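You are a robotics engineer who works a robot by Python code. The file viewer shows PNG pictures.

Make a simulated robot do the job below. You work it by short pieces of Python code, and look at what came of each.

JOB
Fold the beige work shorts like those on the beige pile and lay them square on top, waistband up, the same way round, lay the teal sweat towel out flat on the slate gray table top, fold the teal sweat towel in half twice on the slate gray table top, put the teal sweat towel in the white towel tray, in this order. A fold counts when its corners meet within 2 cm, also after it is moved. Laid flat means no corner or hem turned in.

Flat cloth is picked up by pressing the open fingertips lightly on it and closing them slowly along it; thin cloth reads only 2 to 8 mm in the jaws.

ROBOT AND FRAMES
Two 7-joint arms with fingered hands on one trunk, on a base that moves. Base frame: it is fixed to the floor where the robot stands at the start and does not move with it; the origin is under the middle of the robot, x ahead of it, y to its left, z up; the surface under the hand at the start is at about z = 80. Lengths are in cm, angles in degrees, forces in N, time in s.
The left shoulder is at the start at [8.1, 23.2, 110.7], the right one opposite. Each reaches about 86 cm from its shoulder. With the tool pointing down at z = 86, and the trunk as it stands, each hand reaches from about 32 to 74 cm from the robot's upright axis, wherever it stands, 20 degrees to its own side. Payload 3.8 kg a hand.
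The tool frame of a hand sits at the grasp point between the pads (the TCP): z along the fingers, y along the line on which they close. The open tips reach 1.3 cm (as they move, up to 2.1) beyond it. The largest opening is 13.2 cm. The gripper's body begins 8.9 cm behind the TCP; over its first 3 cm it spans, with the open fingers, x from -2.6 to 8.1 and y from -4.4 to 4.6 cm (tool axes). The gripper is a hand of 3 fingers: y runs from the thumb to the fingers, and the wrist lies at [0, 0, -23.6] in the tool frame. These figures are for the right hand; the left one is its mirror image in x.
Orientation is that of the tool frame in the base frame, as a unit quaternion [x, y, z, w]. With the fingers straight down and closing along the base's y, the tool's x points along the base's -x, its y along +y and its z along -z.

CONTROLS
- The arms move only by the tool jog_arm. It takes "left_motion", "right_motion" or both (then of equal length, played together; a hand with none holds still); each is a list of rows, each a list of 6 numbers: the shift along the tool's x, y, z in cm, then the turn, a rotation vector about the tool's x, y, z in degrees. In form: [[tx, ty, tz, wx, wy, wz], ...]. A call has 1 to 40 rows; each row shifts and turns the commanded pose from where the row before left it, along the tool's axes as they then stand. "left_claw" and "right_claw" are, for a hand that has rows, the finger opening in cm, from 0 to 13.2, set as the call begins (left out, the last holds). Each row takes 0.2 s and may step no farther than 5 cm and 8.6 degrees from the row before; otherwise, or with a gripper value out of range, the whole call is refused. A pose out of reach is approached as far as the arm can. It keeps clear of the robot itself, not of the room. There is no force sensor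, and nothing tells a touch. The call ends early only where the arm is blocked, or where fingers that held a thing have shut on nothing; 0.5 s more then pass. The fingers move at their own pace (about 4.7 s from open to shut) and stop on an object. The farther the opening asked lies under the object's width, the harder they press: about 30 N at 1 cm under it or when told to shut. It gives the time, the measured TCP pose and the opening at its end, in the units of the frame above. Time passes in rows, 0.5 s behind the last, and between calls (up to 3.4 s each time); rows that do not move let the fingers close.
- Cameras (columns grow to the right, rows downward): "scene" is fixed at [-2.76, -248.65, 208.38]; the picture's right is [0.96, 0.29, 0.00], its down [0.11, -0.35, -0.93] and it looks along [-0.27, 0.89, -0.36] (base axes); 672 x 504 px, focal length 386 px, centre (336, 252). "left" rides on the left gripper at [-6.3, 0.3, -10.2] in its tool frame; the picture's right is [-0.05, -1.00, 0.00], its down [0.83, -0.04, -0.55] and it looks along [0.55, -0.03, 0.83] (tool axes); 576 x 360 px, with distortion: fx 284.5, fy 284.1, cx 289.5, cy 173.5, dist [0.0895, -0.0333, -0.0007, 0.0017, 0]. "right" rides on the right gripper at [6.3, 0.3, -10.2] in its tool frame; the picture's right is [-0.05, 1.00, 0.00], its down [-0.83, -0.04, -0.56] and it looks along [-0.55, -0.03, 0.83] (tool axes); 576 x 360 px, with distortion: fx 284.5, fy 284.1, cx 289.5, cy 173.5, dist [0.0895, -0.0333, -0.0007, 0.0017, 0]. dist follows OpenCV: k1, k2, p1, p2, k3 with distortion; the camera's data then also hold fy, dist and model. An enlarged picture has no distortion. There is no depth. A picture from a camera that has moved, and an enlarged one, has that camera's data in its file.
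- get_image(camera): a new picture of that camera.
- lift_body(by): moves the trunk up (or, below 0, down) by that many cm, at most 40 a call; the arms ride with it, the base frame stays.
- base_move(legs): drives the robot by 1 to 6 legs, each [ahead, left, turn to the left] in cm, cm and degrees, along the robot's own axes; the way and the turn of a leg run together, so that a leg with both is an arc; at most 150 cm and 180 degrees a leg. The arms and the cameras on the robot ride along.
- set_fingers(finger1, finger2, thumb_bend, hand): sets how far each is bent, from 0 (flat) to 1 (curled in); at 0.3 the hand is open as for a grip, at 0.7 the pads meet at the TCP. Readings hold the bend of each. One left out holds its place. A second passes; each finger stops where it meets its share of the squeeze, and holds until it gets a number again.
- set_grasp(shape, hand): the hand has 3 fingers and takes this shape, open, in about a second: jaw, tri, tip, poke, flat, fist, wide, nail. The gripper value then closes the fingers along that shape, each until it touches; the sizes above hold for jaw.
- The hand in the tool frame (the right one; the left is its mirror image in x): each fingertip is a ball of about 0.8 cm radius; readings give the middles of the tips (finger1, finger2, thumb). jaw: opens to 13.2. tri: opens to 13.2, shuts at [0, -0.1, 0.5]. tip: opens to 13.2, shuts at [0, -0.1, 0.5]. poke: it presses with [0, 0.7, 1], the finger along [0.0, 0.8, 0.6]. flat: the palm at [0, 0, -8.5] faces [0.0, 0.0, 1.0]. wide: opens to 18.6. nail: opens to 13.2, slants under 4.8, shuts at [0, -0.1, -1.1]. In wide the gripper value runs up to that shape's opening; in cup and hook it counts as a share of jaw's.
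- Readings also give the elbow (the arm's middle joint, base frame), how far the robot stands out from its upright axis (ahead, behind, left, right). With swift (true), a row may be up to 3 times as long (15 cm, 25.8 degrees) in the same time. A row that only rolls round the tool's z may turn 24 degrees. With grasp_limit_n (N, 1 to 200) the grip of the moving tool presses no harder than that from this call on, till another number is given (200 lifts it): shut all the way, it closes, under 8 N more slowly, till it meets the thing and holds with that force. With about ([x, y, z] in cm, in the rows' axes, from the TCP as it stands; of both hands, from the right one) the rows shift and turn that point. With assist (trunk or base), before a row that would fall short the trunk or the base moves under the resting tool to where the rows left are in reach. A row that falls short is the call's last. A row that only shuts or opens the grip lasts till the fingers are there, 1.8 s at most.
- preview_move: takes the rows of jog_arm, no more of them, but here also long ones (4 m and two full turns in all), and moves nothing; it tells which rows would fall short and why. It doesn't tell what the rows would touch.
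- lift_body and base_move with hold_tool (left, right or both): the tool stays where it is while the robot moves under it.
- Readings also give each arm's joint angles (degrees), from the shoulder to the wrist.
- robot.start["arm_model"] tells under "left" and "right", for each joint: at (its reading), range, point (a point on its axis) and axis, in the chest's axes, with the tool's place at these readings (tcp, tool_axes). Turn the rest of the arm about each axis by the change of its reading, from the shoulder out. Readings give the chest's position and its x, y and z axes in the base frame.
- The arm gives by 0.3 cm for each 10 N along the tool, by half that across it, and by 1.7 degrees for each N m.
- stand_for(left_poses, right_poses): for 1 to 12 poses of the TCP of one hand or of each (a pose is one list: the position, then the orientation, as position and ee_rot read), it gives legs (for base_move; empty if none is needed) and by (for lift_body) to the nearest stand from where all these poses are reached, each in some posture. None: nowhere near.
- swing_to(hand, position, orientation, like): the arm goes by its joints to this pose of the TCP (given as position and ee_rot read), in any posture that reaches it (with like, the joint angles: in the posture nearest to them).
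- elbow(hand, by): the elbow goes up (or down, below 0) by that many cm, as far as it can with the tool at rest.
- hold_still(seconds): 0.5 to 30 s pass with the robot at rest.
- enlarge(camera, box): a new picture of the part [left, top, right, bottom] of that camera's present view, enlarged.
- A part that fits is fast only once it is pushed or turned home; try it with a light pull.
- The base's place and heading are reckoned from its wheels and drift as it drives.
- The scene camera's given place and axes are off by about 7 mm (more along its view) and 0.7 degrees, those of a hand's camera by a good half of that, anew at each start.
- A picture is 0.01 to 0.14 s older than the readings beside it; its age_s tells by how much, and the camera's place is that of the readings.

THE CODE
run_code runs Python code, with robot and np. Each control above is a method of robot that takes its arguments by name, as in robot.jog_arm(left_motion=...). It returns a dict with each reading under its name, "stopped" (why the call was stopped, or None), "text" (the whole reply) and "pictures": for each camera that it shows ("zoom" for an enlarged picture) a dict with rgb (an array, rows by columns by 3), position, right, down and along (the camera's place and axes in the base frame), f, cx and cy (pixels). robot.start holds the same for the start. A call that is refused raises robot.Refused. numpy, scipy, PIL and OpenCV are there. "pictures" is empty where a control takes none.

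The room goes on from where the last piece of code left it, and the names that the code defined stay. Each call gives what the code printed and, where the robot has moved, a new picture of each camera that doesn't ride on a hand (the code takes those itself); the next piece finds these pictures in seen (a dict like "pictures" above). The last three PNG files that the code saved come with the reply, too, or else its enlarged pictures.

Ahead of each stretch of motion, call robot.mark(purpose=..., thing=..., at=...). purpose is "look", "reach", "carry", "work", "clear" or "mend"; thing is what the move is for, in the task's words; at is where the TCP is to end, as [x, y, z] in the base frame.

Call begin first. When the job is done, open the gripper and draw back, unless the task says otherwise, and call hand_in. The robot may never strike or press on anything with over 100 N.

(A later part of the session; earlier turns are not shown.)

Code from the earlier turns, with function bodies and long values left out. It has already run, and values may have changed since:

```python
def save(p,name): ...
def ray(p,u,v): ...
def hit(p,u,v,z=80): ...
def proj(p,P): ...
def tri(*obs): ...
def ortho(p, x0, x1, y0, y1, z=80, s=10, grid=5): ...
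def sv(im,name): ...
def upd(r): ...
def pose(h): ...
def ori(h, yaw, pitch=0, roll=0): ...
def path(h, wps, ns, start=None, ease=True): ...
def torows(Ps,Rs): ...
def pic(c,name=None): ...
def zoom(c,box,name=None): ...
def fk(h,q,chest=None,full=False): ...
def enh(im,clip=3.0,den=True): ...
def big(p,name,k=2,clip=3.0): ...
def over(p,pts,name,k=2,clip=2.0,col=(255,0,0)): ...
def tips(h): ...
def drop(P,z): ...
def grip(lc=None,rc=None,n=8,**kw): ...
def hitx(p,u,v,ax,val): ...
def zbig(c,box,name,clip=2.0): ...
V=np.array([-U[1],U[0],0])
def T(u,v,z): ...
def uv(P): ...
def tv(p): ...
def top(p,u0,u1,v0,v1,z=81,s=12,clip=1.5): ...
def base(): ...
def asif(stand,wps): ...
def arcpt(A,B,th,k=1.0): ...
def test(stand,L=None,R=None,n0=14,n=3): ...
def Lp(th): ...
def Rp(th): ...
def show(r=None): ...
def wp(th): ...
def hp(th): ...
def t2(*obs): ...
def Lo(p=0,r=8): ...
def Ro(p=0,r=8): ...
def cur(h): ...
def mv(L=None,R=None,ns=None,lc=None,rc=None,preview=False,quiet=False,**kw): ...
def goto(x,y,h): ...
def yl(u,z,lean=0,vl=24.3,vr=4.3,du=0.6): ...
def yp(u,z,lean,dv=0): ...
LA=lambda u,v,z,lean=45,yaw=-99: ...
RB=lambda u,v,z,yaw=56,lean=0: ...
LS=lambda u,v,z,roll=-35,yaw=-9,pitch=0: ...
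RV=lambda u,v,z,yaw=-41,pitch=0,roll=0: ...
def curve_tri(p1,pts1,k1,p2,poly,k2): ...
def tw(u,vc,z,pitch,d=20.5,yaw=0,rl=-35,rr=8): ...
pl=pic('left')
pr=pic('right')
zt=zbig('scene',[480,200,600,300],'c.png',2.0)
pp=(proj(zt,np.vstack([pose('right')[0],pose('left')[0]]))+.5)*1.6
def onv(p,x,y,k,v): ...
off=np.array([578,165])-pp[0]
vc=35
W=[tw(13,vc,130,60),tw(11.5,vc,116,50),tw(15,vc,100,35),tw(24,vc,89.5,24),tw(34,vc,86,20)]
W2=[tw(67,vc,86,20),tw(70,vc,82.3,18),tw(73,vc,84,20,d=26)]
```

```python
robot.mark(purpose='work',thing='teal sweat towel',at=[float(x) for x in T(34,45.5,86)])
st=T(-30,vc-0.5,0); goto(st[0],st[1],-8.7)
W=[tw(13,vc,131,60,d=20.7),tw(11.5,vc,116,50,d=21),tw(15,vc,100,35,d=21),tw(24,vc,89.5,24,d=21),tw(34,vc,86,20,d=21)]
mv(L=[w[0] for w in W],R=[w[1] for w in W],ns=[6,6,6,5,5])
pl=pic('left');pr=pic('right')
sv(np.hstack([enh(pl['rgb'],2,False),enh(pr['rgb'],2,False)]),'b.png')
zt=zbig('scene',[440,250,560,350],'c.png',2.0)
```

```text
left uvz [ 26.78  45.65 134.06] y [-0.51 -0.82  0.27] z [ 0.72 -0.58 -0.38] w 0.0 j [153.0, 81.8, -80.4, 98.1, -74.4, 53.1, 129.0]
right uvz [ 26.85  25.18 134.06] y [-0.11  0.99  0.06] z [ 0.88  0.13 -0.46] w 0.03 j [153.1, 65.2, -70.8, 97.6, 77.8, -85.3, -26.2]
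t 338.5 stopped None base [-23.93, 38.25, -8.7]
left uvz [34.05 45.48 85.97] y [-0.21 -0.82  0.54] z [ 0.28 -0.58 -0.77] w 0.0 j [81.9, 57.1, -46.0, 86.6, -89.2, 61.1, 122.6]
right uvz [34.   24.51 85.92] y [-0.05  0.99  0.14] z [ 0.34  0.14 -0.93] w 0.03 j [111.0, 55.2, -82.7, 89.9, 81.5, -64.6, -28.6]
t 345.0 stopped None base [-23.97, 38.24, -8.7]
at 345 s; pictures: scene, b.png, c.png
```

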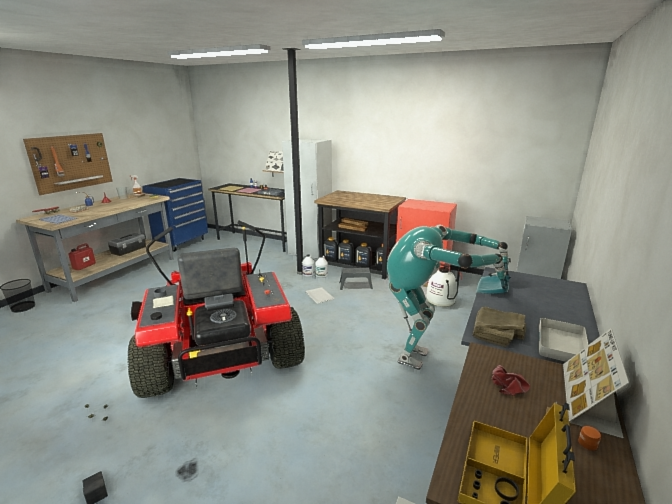

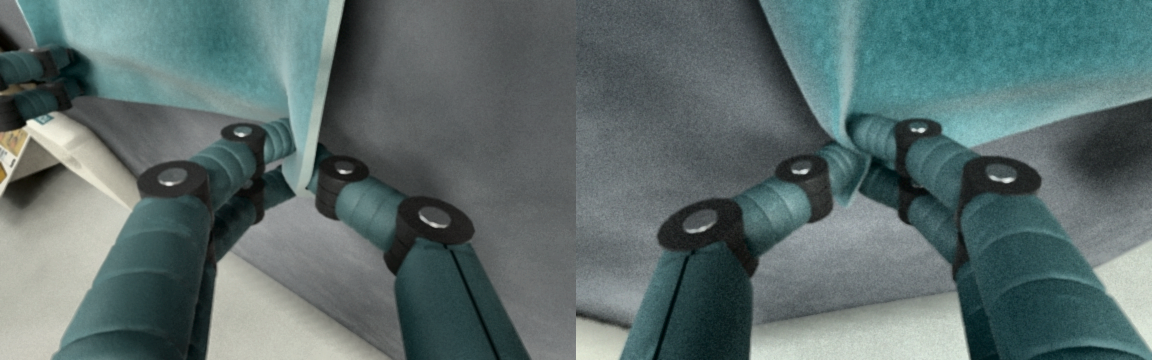

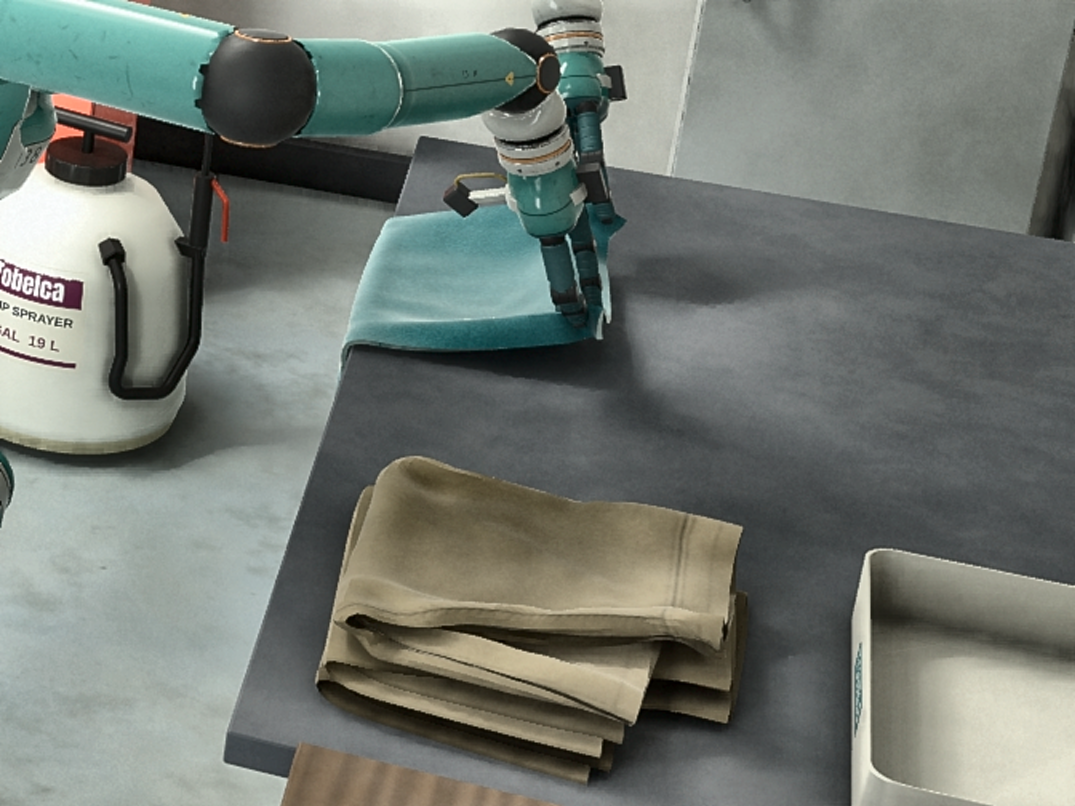

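```python
robot.mark(purpose='work',thing='teal sweat towel',at=[float(x) for x in T(70,45.5,83.5)])
st=T(1,vc-0.5,0); goto(st[0],st[1],-8.7)
mv(L=[LS(70,45.3,83.3,-35,-9,15)],R=[RV(70,24.5,82.6,-9,12,4)],ns=[6])
pl=pic('left');pr=pic('right')
sv(np.hstack([enh(pl['rgb'],2,False),enh(pr['rgb'],2,False)]),'b.png')
zt=zbig('scene',[470,255,570,330],'c.png',2.0)
sv(top(zt,12,80,10,60,z=80.5,s=12),'a.png')
```

```text
left uvz [63.73 46.47 85.94] y [-0.2  -0.82  0.54] z [ 0.28 -0.58 -0.77] w 0.0 j [81.8, 57.1, -46.0, 86.8, -89.4, 61.0, 122.8]
right uvz [63.83 25.4  85.98] y [-0.05  0.99  0.13] z [ 0.34  0.14 -0.93] w 0.03 j [111.2, 55.1, -82.7, 89.7, 81.7, -64.9, -28.8]
t 347.6 stopped None base [5.51, 34.46, -8.4]
left uvz [69.98 45.28 83.29] y [-0.15 -0.82  0.56] z [ 0.21 -0.58 -0.79] w 0.0 j [90.0, 43.7, -47.8, 57.6, -84.8, 67.0, 108.2]
right uvz [69.99 24.61 82.63] y [-0.01  1.    0.07] z [ 0.21  0.07 -0.97] w 0.03 j [110.0, 40.1, -81.6, 56.7, 89.8, -71.2, -48.6]
t 349.3 stopped None base [5.55, 34.46, -8.4]
at 349 s; pictures: scene, b.png, c.png, a.png
```

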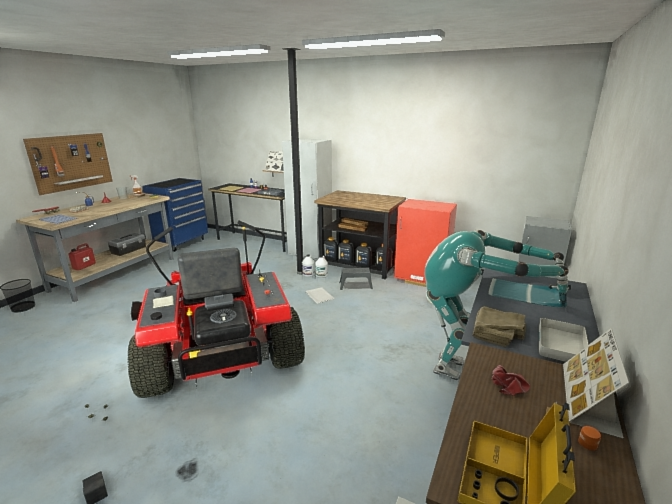

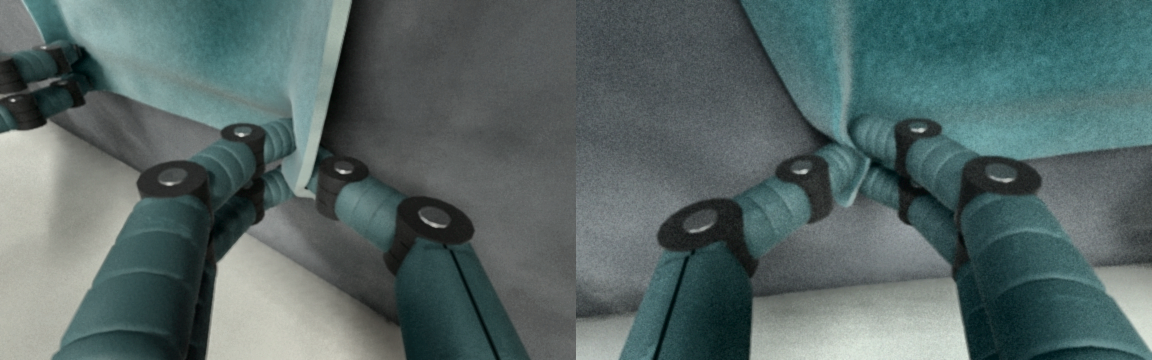

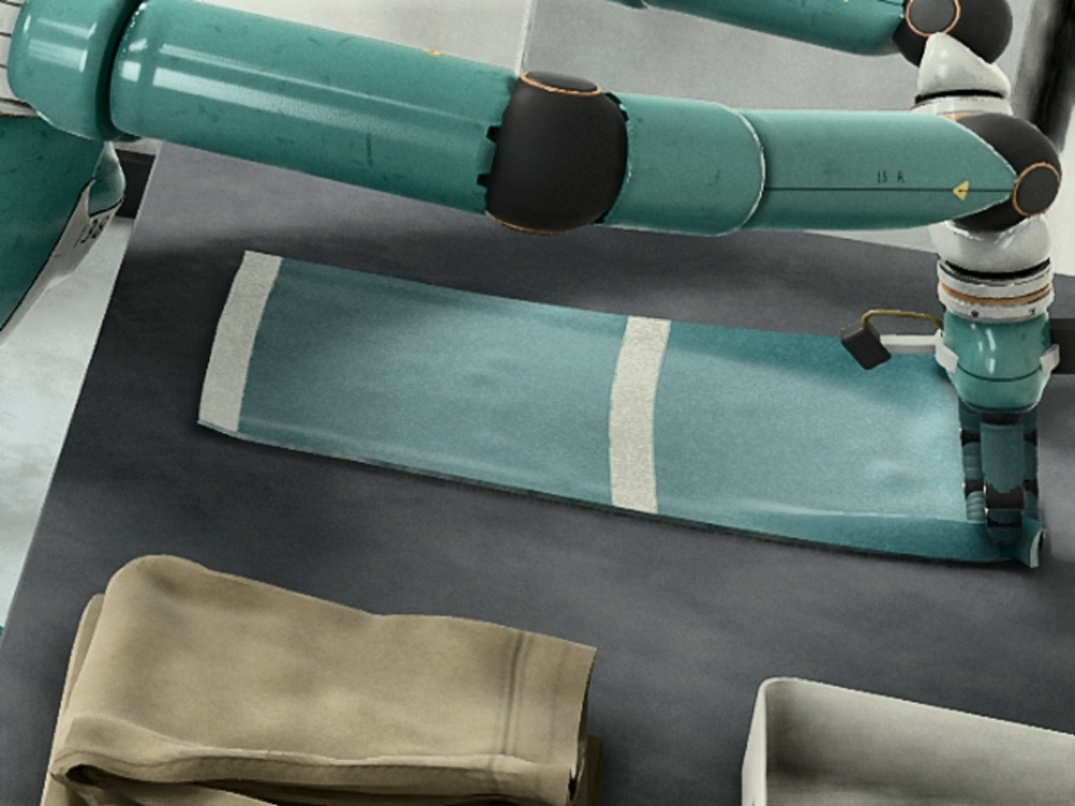

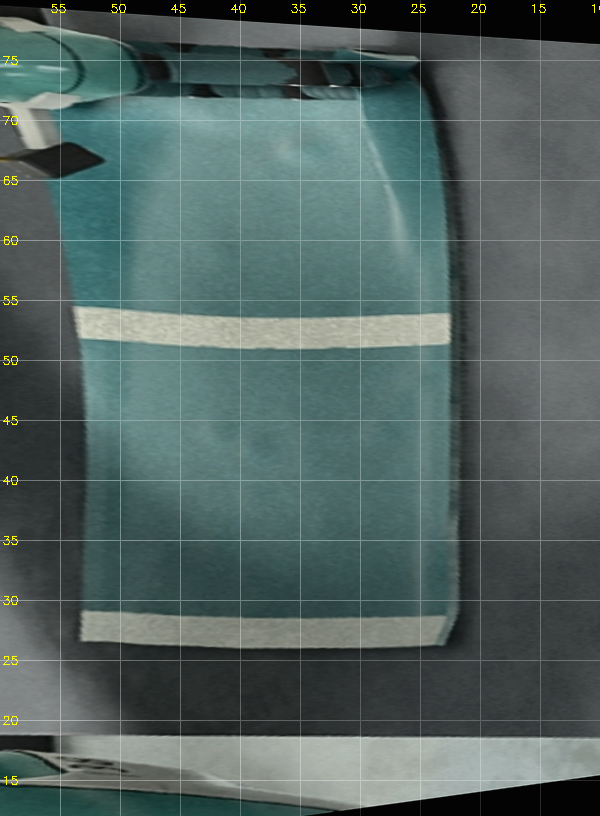

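```python
robot.mark(purpose='clear',thing='teal sweat towel',at=[float(x) for x in T(66,52,92)])
mv(L=[LS(70.2,45.4,82.8,-32,-9,10),LS(70.4,49,83.0,-22,-9,10),LS(70.2,53,84.5,-12,-9,10),LS(66,53,93,0,-25,8)],
   R=[RV(70.2,24.5,81.8,-9,4,0),RV(70.3,22.3,81.8,-9,3,0),RV(70.2,21,84,-9,5,0),RV(66,20,93,7,8,0)],ns=[2,7,3,6],lc=4.5,rc=4.5)
pl=pic('left');pr=pic('right')
sv(np.hstack([enh(pl['rgb'],2,False),enh(pr['rgb'],2,False)]),'b.png')
zt=zbig('scene',[478,260,578,330],'c.png',2.0)
sv(top(zt,12,80,10,60,z=80.5,s=12),'a.png')
```

```text
left uvz [66.04 53.03 93.08] y [-0.28 -0.96 -0.  ] z [ 0.13 -0.03 -0.99] w 4.51 j [108.8, 49.9, -61.6, 66.4, -96.0, 93.9, 113.1]
right uvz [66.   20.   93.07] y [-0.27  0.96 -0.  ] z [ 0.13  0.04 -0.99] w 4.58 j [117.3, 51.0, -78.4, 67.2, 95.1, -85.7, -63.0]
t 353.4 stopped None base [5.55, 34.46, -8.4]
at 353 s; pictures: scene, b.png, c.png, a.png
```

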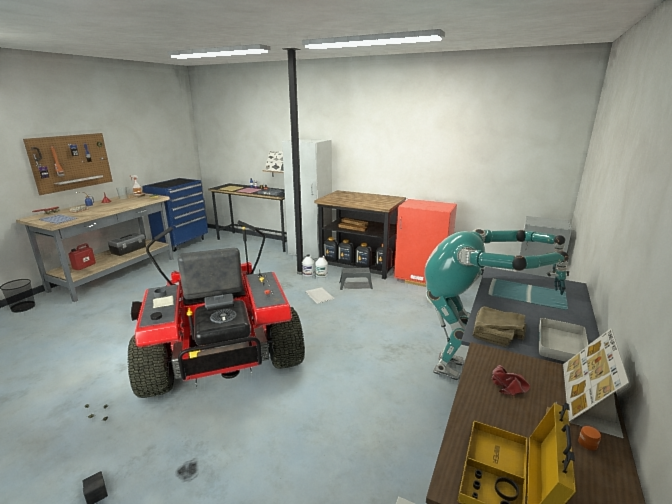

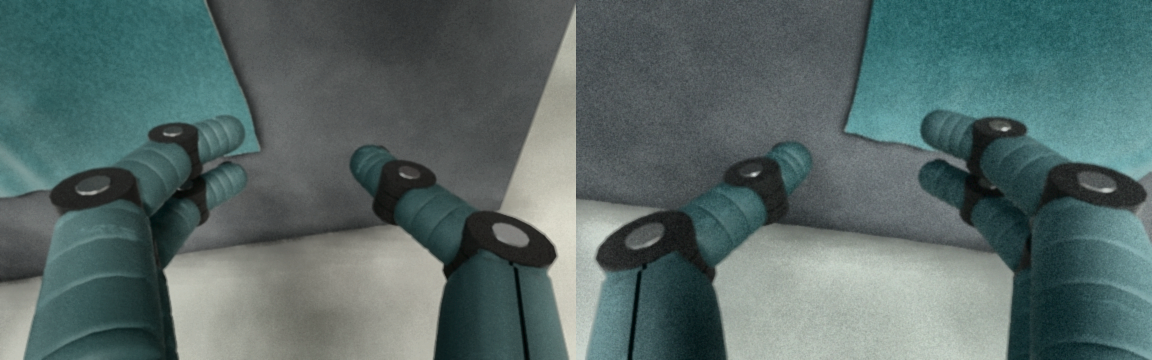

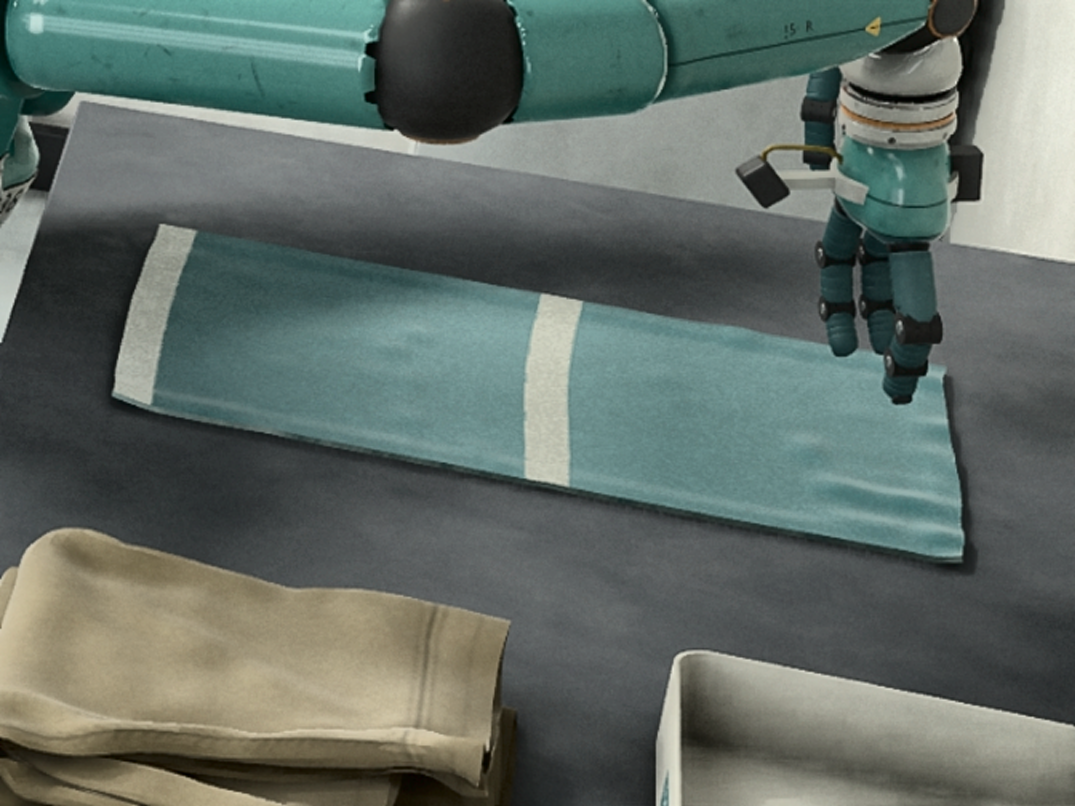

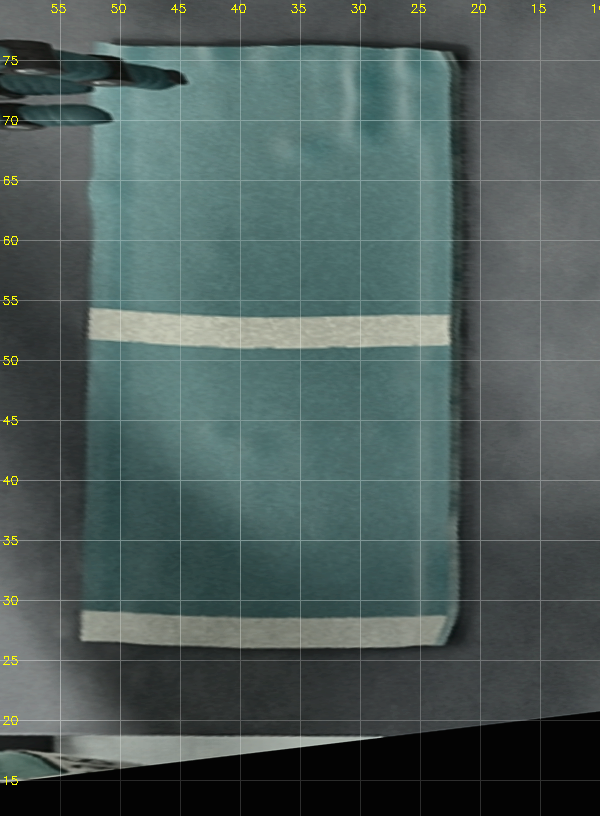

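```python
z1=zbig('scene',[484,276,508,302],'a.png',2.0)
z2=zbig('scene',[548,288,574,312],'b.png',2.0)
```

```text
at 353 s; pictures: a.png, b.png
```

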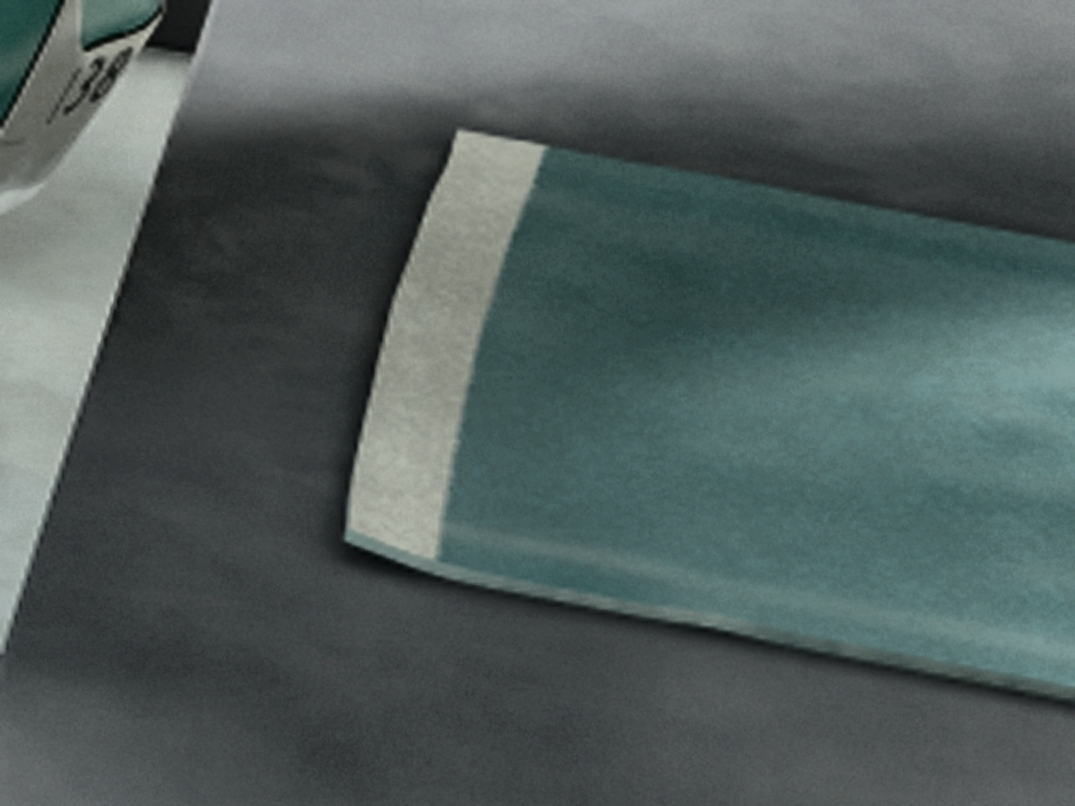

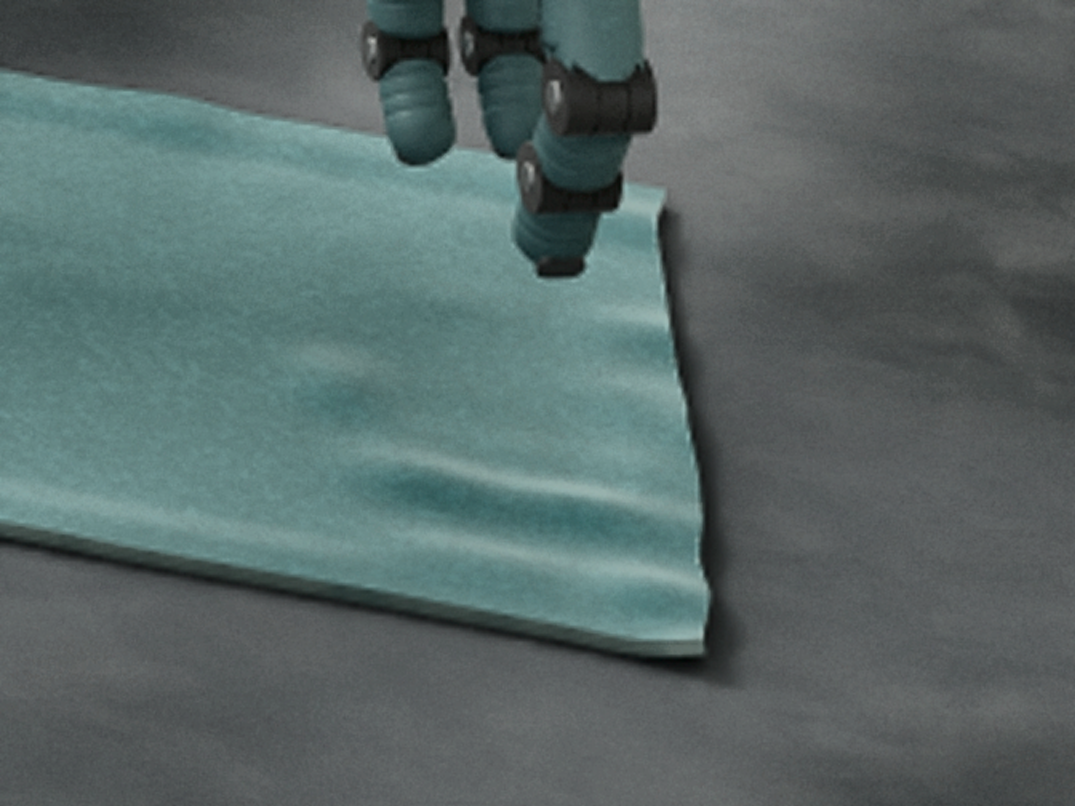

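```python
def fw(u,v,z,th=0,lean=0,d=22,dz=0.12):
    c,s=np.cos(np.radians(th)),np.sin(np.radians(th))
    return (T(u-s*d/2,v+c*d/2,z+dz),ori('left',-99+th,0,lean)),(T(u+s*d/2,v-c*d/2,z),ori('right',81+th,0,-lean))
print(uv(hit(pl,260,150,80.5)),uv(hit(pr,846-576,131,80.5)))
def lay(cu,cv,th,Lh,zt=82.6,d=22,lean=38,extra=3):
    # (cu,cv): final TCP midpoint; Lh: hanging length below TCP
    f=np.array([np.cos(np.radians(th)),np.sin(np.radians(th))]); c=np.array([cu,cv]); o=[]
    for a,z,l in[(Lh+extra,80.3+Lh+1,0),(Lh+extra-4,80.3+Lh-3,8),(Lh*0.55,80.3+Lh*0.55,25),(Lh*0.2,80.3+Lh*0.25+0.6,lean-3),(0,zt,lean)]:
        p=c+f*a; o.append(fw(p[0],p[1],z,th,l,d))
    return o
for th,cu,cv in((45,44,24),(-45,44,44),(35,44,26),(-35,44,44)):
    W=[fw(48,35.3,90),fw(48,35.3,81.4),fw(50,35.3,100,th/3)]+lay(cu,cv,th,22.5)
    print(th); r=mv(L=[w[0] for w in W],R=[w[1] for w in W],ns=[11,2,5,6,2,4,3,2],preview=True)
```

```text
[73.85 48.24 80.5 ] [72.83 19.66 80.5 ]
45
PREVIEW max step 5.35 turn 6.76
right hand would fall short: row 22, 23, 24, 25, 26, 27 (row 22: joint 7 at its end (1 is at the shoulder); short by 2.5 cm and 3.0 degrees; another posture of the arm reaches the last pose; with assist the robot looks for a place from which the rows are in reach)
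-45
PREVIEW max step 5.35 turn 6.76
left hand would fall short: row 22, 23, 24, 25 (row 22: the arm is stretched; short by 1.7 cm and 2.0 degrees; another posture of the arm reaches the last pose; with assist the robot looks for a place from which the rows are in reach)
35
PREVIEW max step 5.32 turn 6.76
right hand would fall short: row 22, 23, 24, 25, 26 (row 22: joint 7 at its end (1 is at the shoulder); short by 1.6 cm and 1.0 degrees; another posture of the arm reaches the last pose; with assist the robot looks for a place from which the rows are in reach)
-35
PREVIEW max step 5.32 turn 6.76
left hand would fall short: row 22, 23, 24, 25 (row 22: the arm is stretched; short by 1.3 cm and 1.0 degrees; another posture of the arm reaches the last pose; with assist the robot looks for a place from which the rows are in reach)
at 353 s; pictures: scene
```

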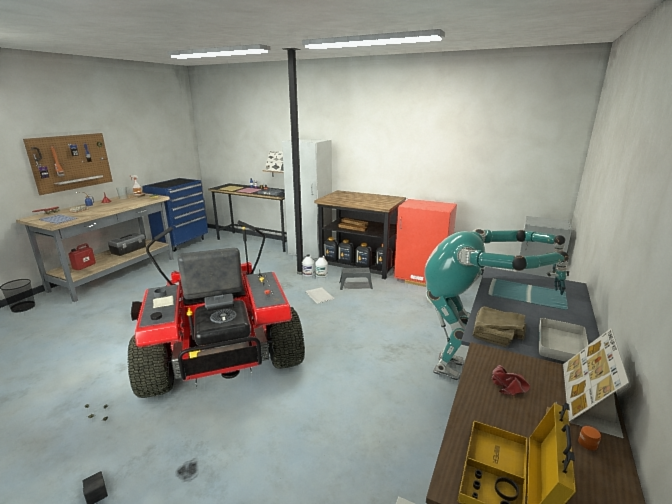

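```python
def lay(cu,cv,th,Lh,zt=82.6,d=22,lean=38,extra=3,l0=12):
    f=np.array([np.cos(np.radians(th)),np.sin(np.radians(th))]); c=np.array([cu,cv]); o=[]
    for a,z,l in[(Lh+extra,80.3+Lh+1,l0),(Lh+extra-4,80.3+Lh-2.5,l0+5),(Lh*0.55,80.3+Lh*0.55,28),(Lh*0.2,80.3+Lh*0.25+0.6,lean-2),(0,zt,lean)]:
        p=c+f*a; o.append(fw(p[0],p[1],z,th,l,d))
    return o
for th,cu,cv in((0,45,34),(0,44,34),(15,45,32)):
    W=[fw(48,34,90),fw(48,34,81.4),fw(52,34,100,th/3,5)]+lay(cu,cv,th,22.5)
    print(th,cu); r=mv(L=[w[0] for w in W],R=[w[1] for w in W],ns=[11,2,6,6,2,4,3,2],preview=True)
for th,cu in((-90,55.5),(-75,55.5)):
    W=[fw(50,34,95,-20,10,20),fw(cu,34,90,th,0,18),fw(cu,34,81.7,th,0,18),fw(cu,34,95,th*0.8,0,18),fw(60,34,96,0,10,18)]
    print('f2',th); r=mv(L=[w[0] for w in W],R=[w[1] for w in W],ns=[13,10,2,4,10],preview=True)
```

```text
0 45
PREVIEW max step 4.46 turn 6.76
every row is in reach
0 44
PREVIEW max step 4.46 turn 6.76
every row is in reach
15 45
PREVIEW max step 4.73 turn 6.76
right hand would fall short: row 25 (row 25: joint 7 at its end (1 is at the shoulder); short by 1.2 cm and 2.0 degrees; another posture of the arm reaches the last pose; with assist the robot looks for a place from which the rows are in reach)
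f2 -90
PREVIEW max step 4.65 turn 7.26
every row is in reach
f2 -75
PREVIEW max step 4.62 turn 7.23
every row is in reach
at 353 s; pictures: scene
```

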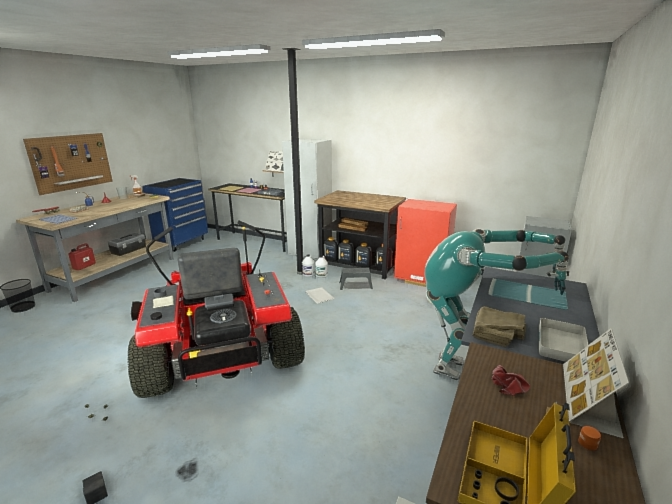

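```python
robot.mark(purpose='reach',thing='teal sweat towel',at=[float(x) for x in T(48.5,45,81.5)])
W=[fw(52,34.5,91,0,0,25),fw(48.6,34.2,86,0,0,22.4)]
W[0]=((W[0][0][0],ori('left',-85,0,0)),(W[0][1][0],ori('right',67,0,0)))
mv(L=[w[0] for w in W],R=[w[1] for w in W],ns=[9,5],lc=4.5,rc=4.5)
pl=pic('left');pr=pic('right')
over(pl,drop(tips('left'),80.5),'a.png'); over(pr,drop(tips('right'),80.5),'b.png')
sv(np.hstack([top(pl,35,62,15,53,z=80.5,s=15),top(pr,35,62,15,53,z=80.5,s=15)]),'c.png')
print(uv(tips('left')),uv(tips('right')))
```

```text
left uvz [48.62 45.41 86.2 ] y [-1.  0. -0.] z [ 0.  0. -1.] w 4.51 j [100.0, 52.6, -63.3, 105.3, -92.7, 95.5, 73.3]
right uvz [48.55 23.   86.05] y [-1.  0. -0.] z [ 0. -0. -1.] w 4.58 j [109.7, 60.2, -78.2, 108.1, 93.9, -84.4, -107.0]
t 356.6 stopped None base [5.55, 34.46, -8.4]
[[45.47 46.59 85.72]
 [45.64 44.28 85.7 ]
 [51.83 45.37 85.8 ]] [[45.52 21.8  85.47]
 [45.51 24.18 85.55]
 [51.63 22.96 85.68]]
at 357 s; pictures: scene, a.png, b.png, c.png
```

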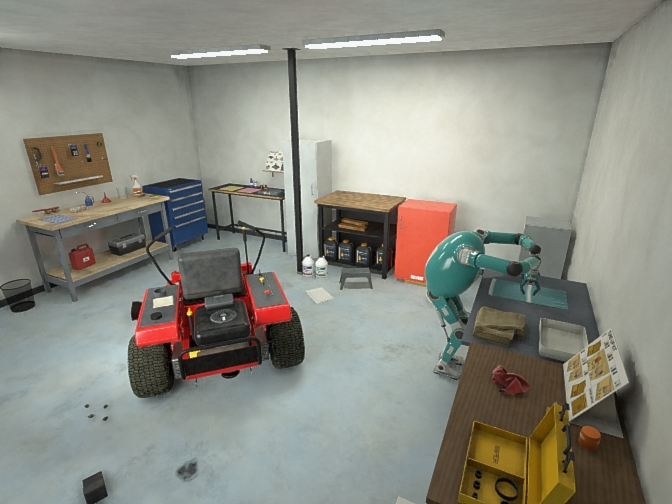

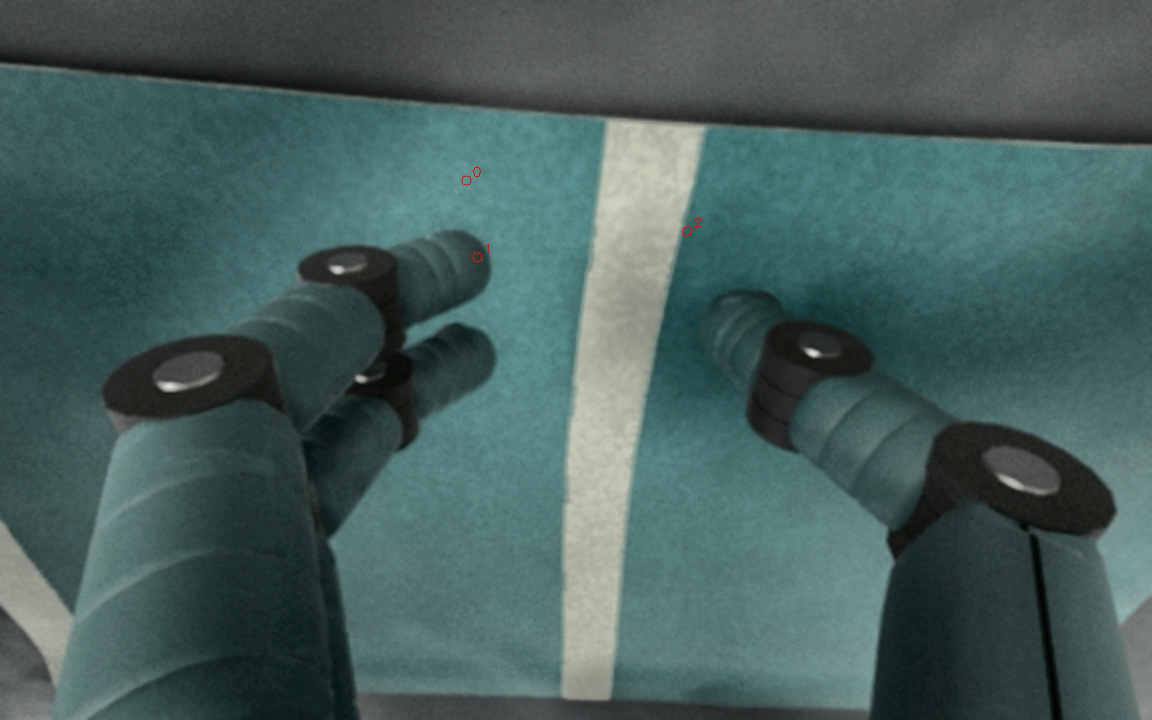

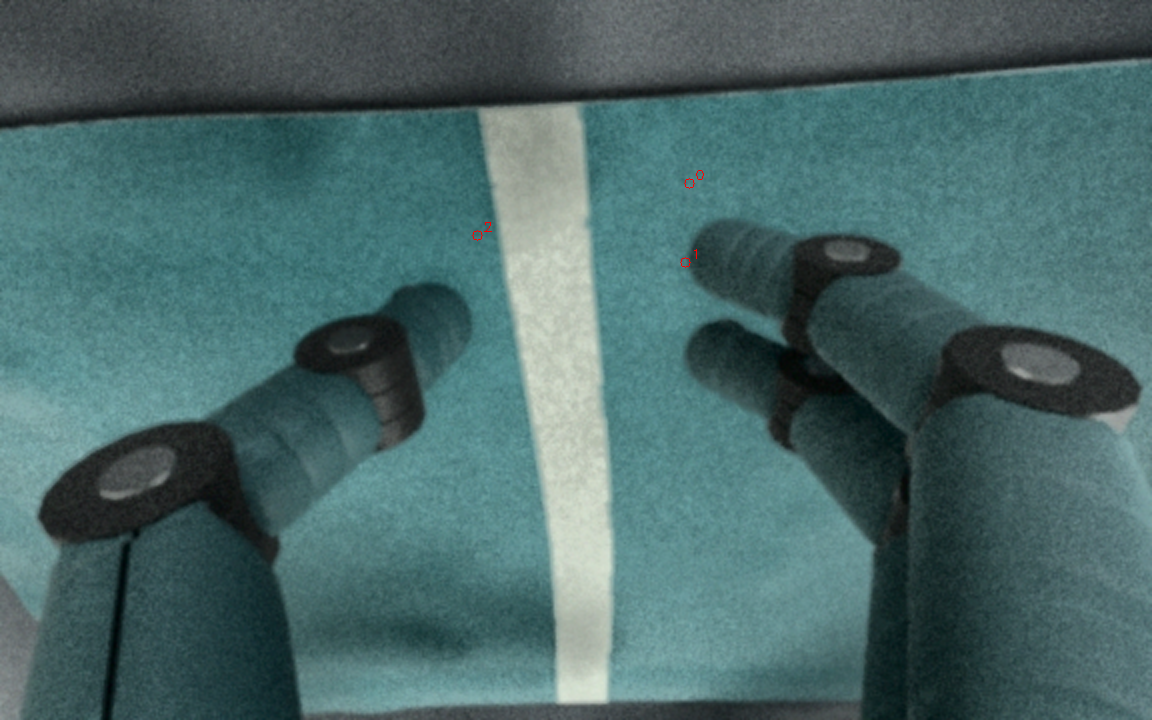

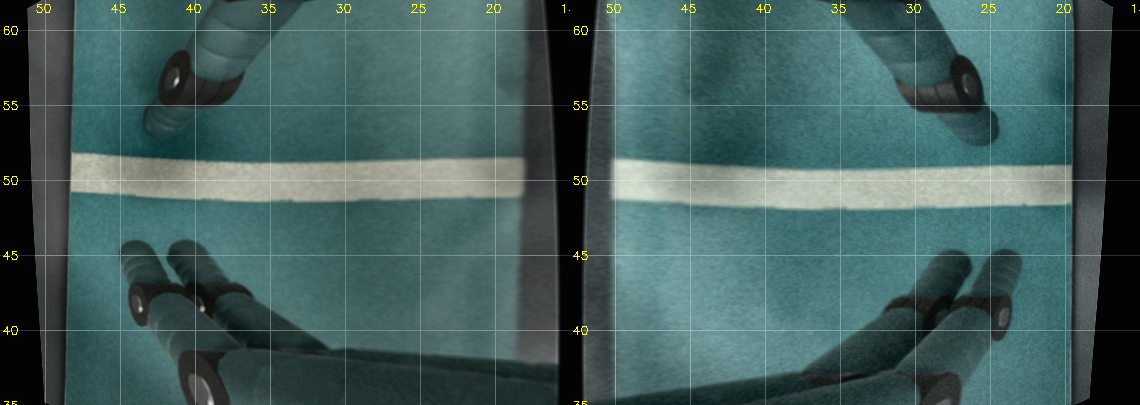

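```python
over(pl,tips('left'),'a.png'); over(pr,tips('right'),'b.png')
print((proj(pl,tips('left'))+.5)*2,(proj(pr,tips('right'))+.5)*2)
```

```text
[[425.36 260.65]
 [444.31 354.57]
 [726.76 325.74]] [[726.67 260.84]
 [718.66 358.4 ]
 [440.21 328.48]]
at 357 s; pictures: a.png, b.png
```

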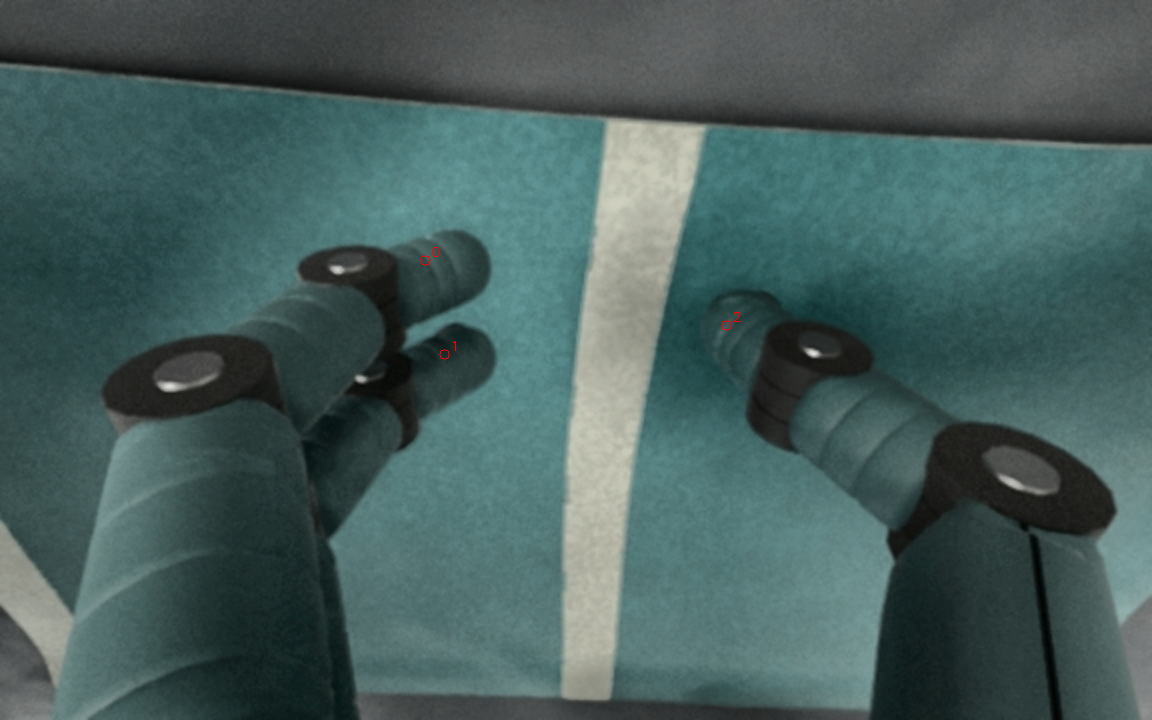

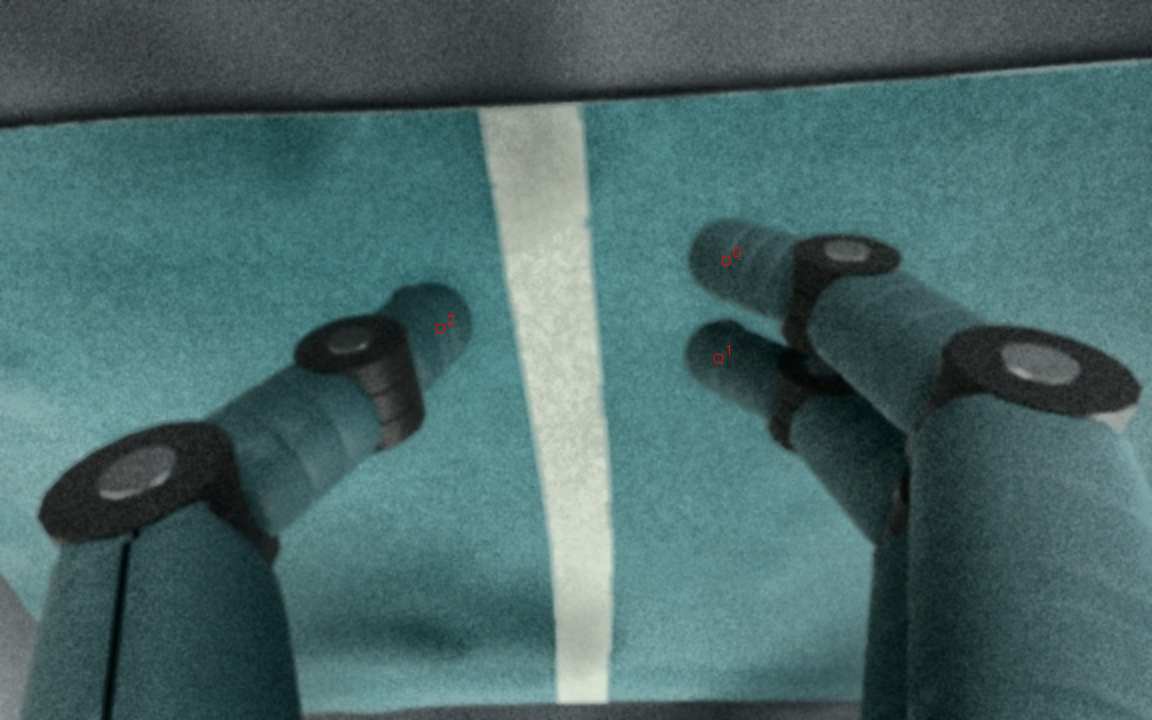

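```python
LP=lambda u,v,z,lean=0,th=0:(T(u,v,z),ori('left',-99+th,0,lean))
RP=lambda u,v,z,lean=0,th=0:(T(u,v,z),ori('right',81+th,0,-lean))
mv(L=[LP(48.9,44.8,82.6),LP(48.9,44.8,81.45)],R=[RP(48.65,23,82.5),RP(48.65,23,81.3)],ns=[4,3])
pl=pic('left');pr=pic('right')
sv(np.hstack([enh(pl['rgb'],2,False),enh(pr['rgb'],2,False)]),'a.png')
mv(L=[LP(48.9,44.8,81.47)],R=[RP(48.65,23,81.33)],ns=[10],lc=0,rc=0)
pl=pic('left');pr=pic('right')
sv(np.hstack([enh(pl['rgb'],2,False),enh(pr['rgb'],2,False)]),'b.png')
zt=zoom('scene',[478,260,578,330])
sv(top(zt,12,80,10,60,z=80.5,s=12),'c.png')
```

```text
left uvz [48.84 44.82 81.83] y [-1.  0. -0.] z [ 0.  0. -1.] w 4.51 j [96.7, 50.4, -65.6, 103.8, -97.2, 92.2, 73.0]
right uvz [48.69 23.06 81.77] y [-1. -0. -0.] z [ 0.  0. -1.] w 4.61 j [107.1, 58.7, -81.7, 107.2, 90.3, -80.0, -107.4]
t 358.2 stopped None base [5.54, 34.46, -8.4]
left uvz [48.88 44.74 81.9 ] y [-1.    0.   -0.01] z [ 0.01 -0.   -1.  ] w 0.29 j [96.8, 50.4, -65.6, 103.9, -97.4, 92.1, 73.1]
right uvz [48.64 23.08 81.79] y [-1.   -0.   -0.01] z [ 0.01  0.   -1.  ] w 0.13 j [107.1, 58.8, -81.6, 107.4, 90.2, -79.9, -107.3]
t 363.2 stopped None base [5.55, 34.46, -8.4]
at 363 s; pictures: scene, a.png, b.png, c.png
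```

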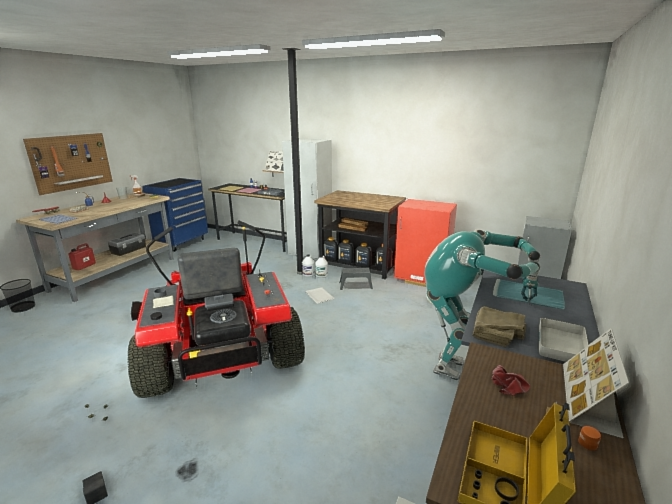

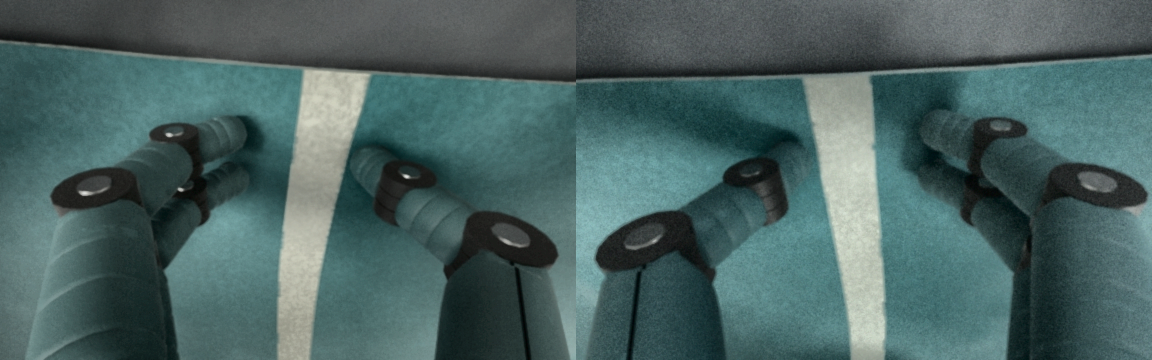

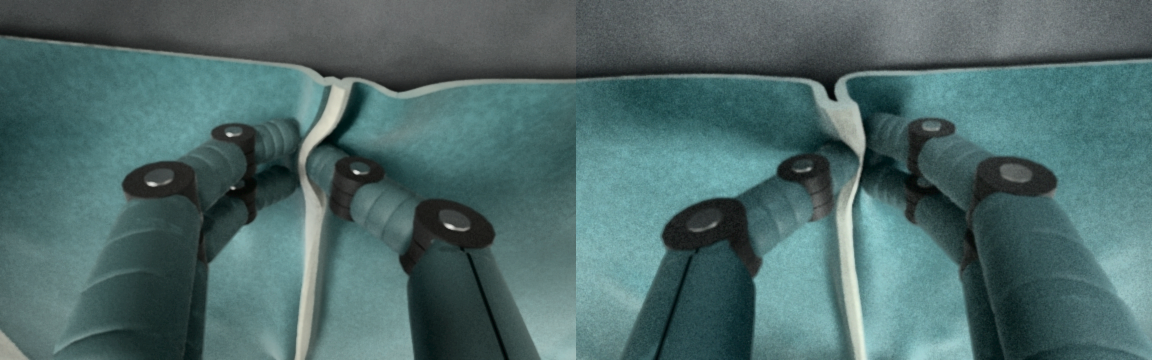

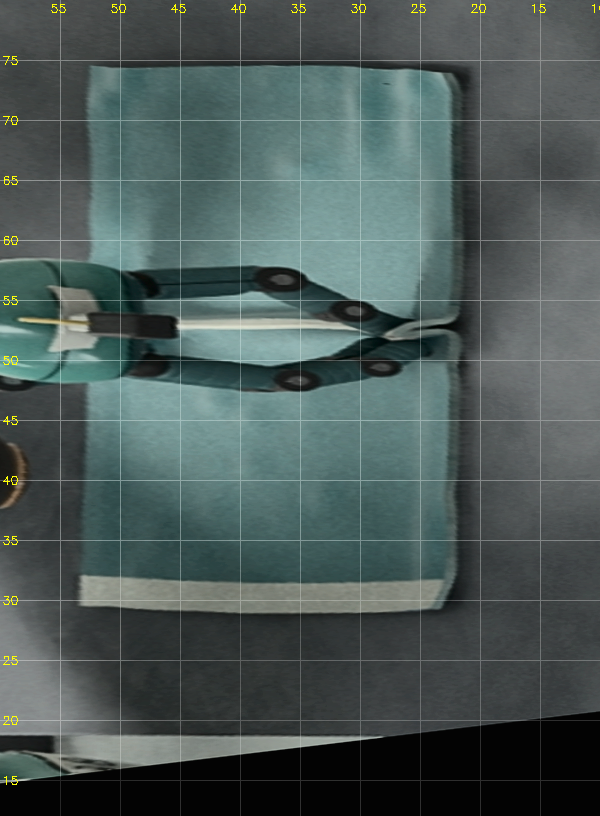

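```python
def f1(u,z,lean=0,vl=44.8,vr=22.9): return LP(u+0.12,vl,z+0.1,lean),RP(u-0.12,vr,z,lean)
W=[f1(50,88,0),f1(57,99,5),f1(68,106,12)]
robot.mark(purpose='work',thing='teal sweat towel',at=[float(x) for x in T(68,44.8,106)])
mv(L=[w[0] for w in W],R=[w[1] for w in W],ns=[4,5,7])
pl=pic('left');pr=pic('right')
sv(np.hstack([enh(pl['rgb'],2,False),enh(pr['rgb'],2,False)]),'b.png')
zt=zbig('scene',[525,245,600,310],'c.png',2.0)
```

```text
left uvz [ 68.03  44.76 106.1 ] y [-0.98  0.01 -0.2 ] z [ 0.2   0.   -0.98] w 0.29 j [128.5, 35.3, -67.1, 43.9, -94.2, 99.9, 35.8]
right uvz [ 67.95  22.99 106.09] y [-0.98  0.01 -0.21] z [ 0.21 -0.   -0.98] w 0.13 j [129.8, 42.4, -75.1, 50.4, 93.1, -96.7, -142.3]
t 367.0 stopped None base [5.55, 34.46, -8.4]
at 367 s; pictures: scene, b.png, c.png
```

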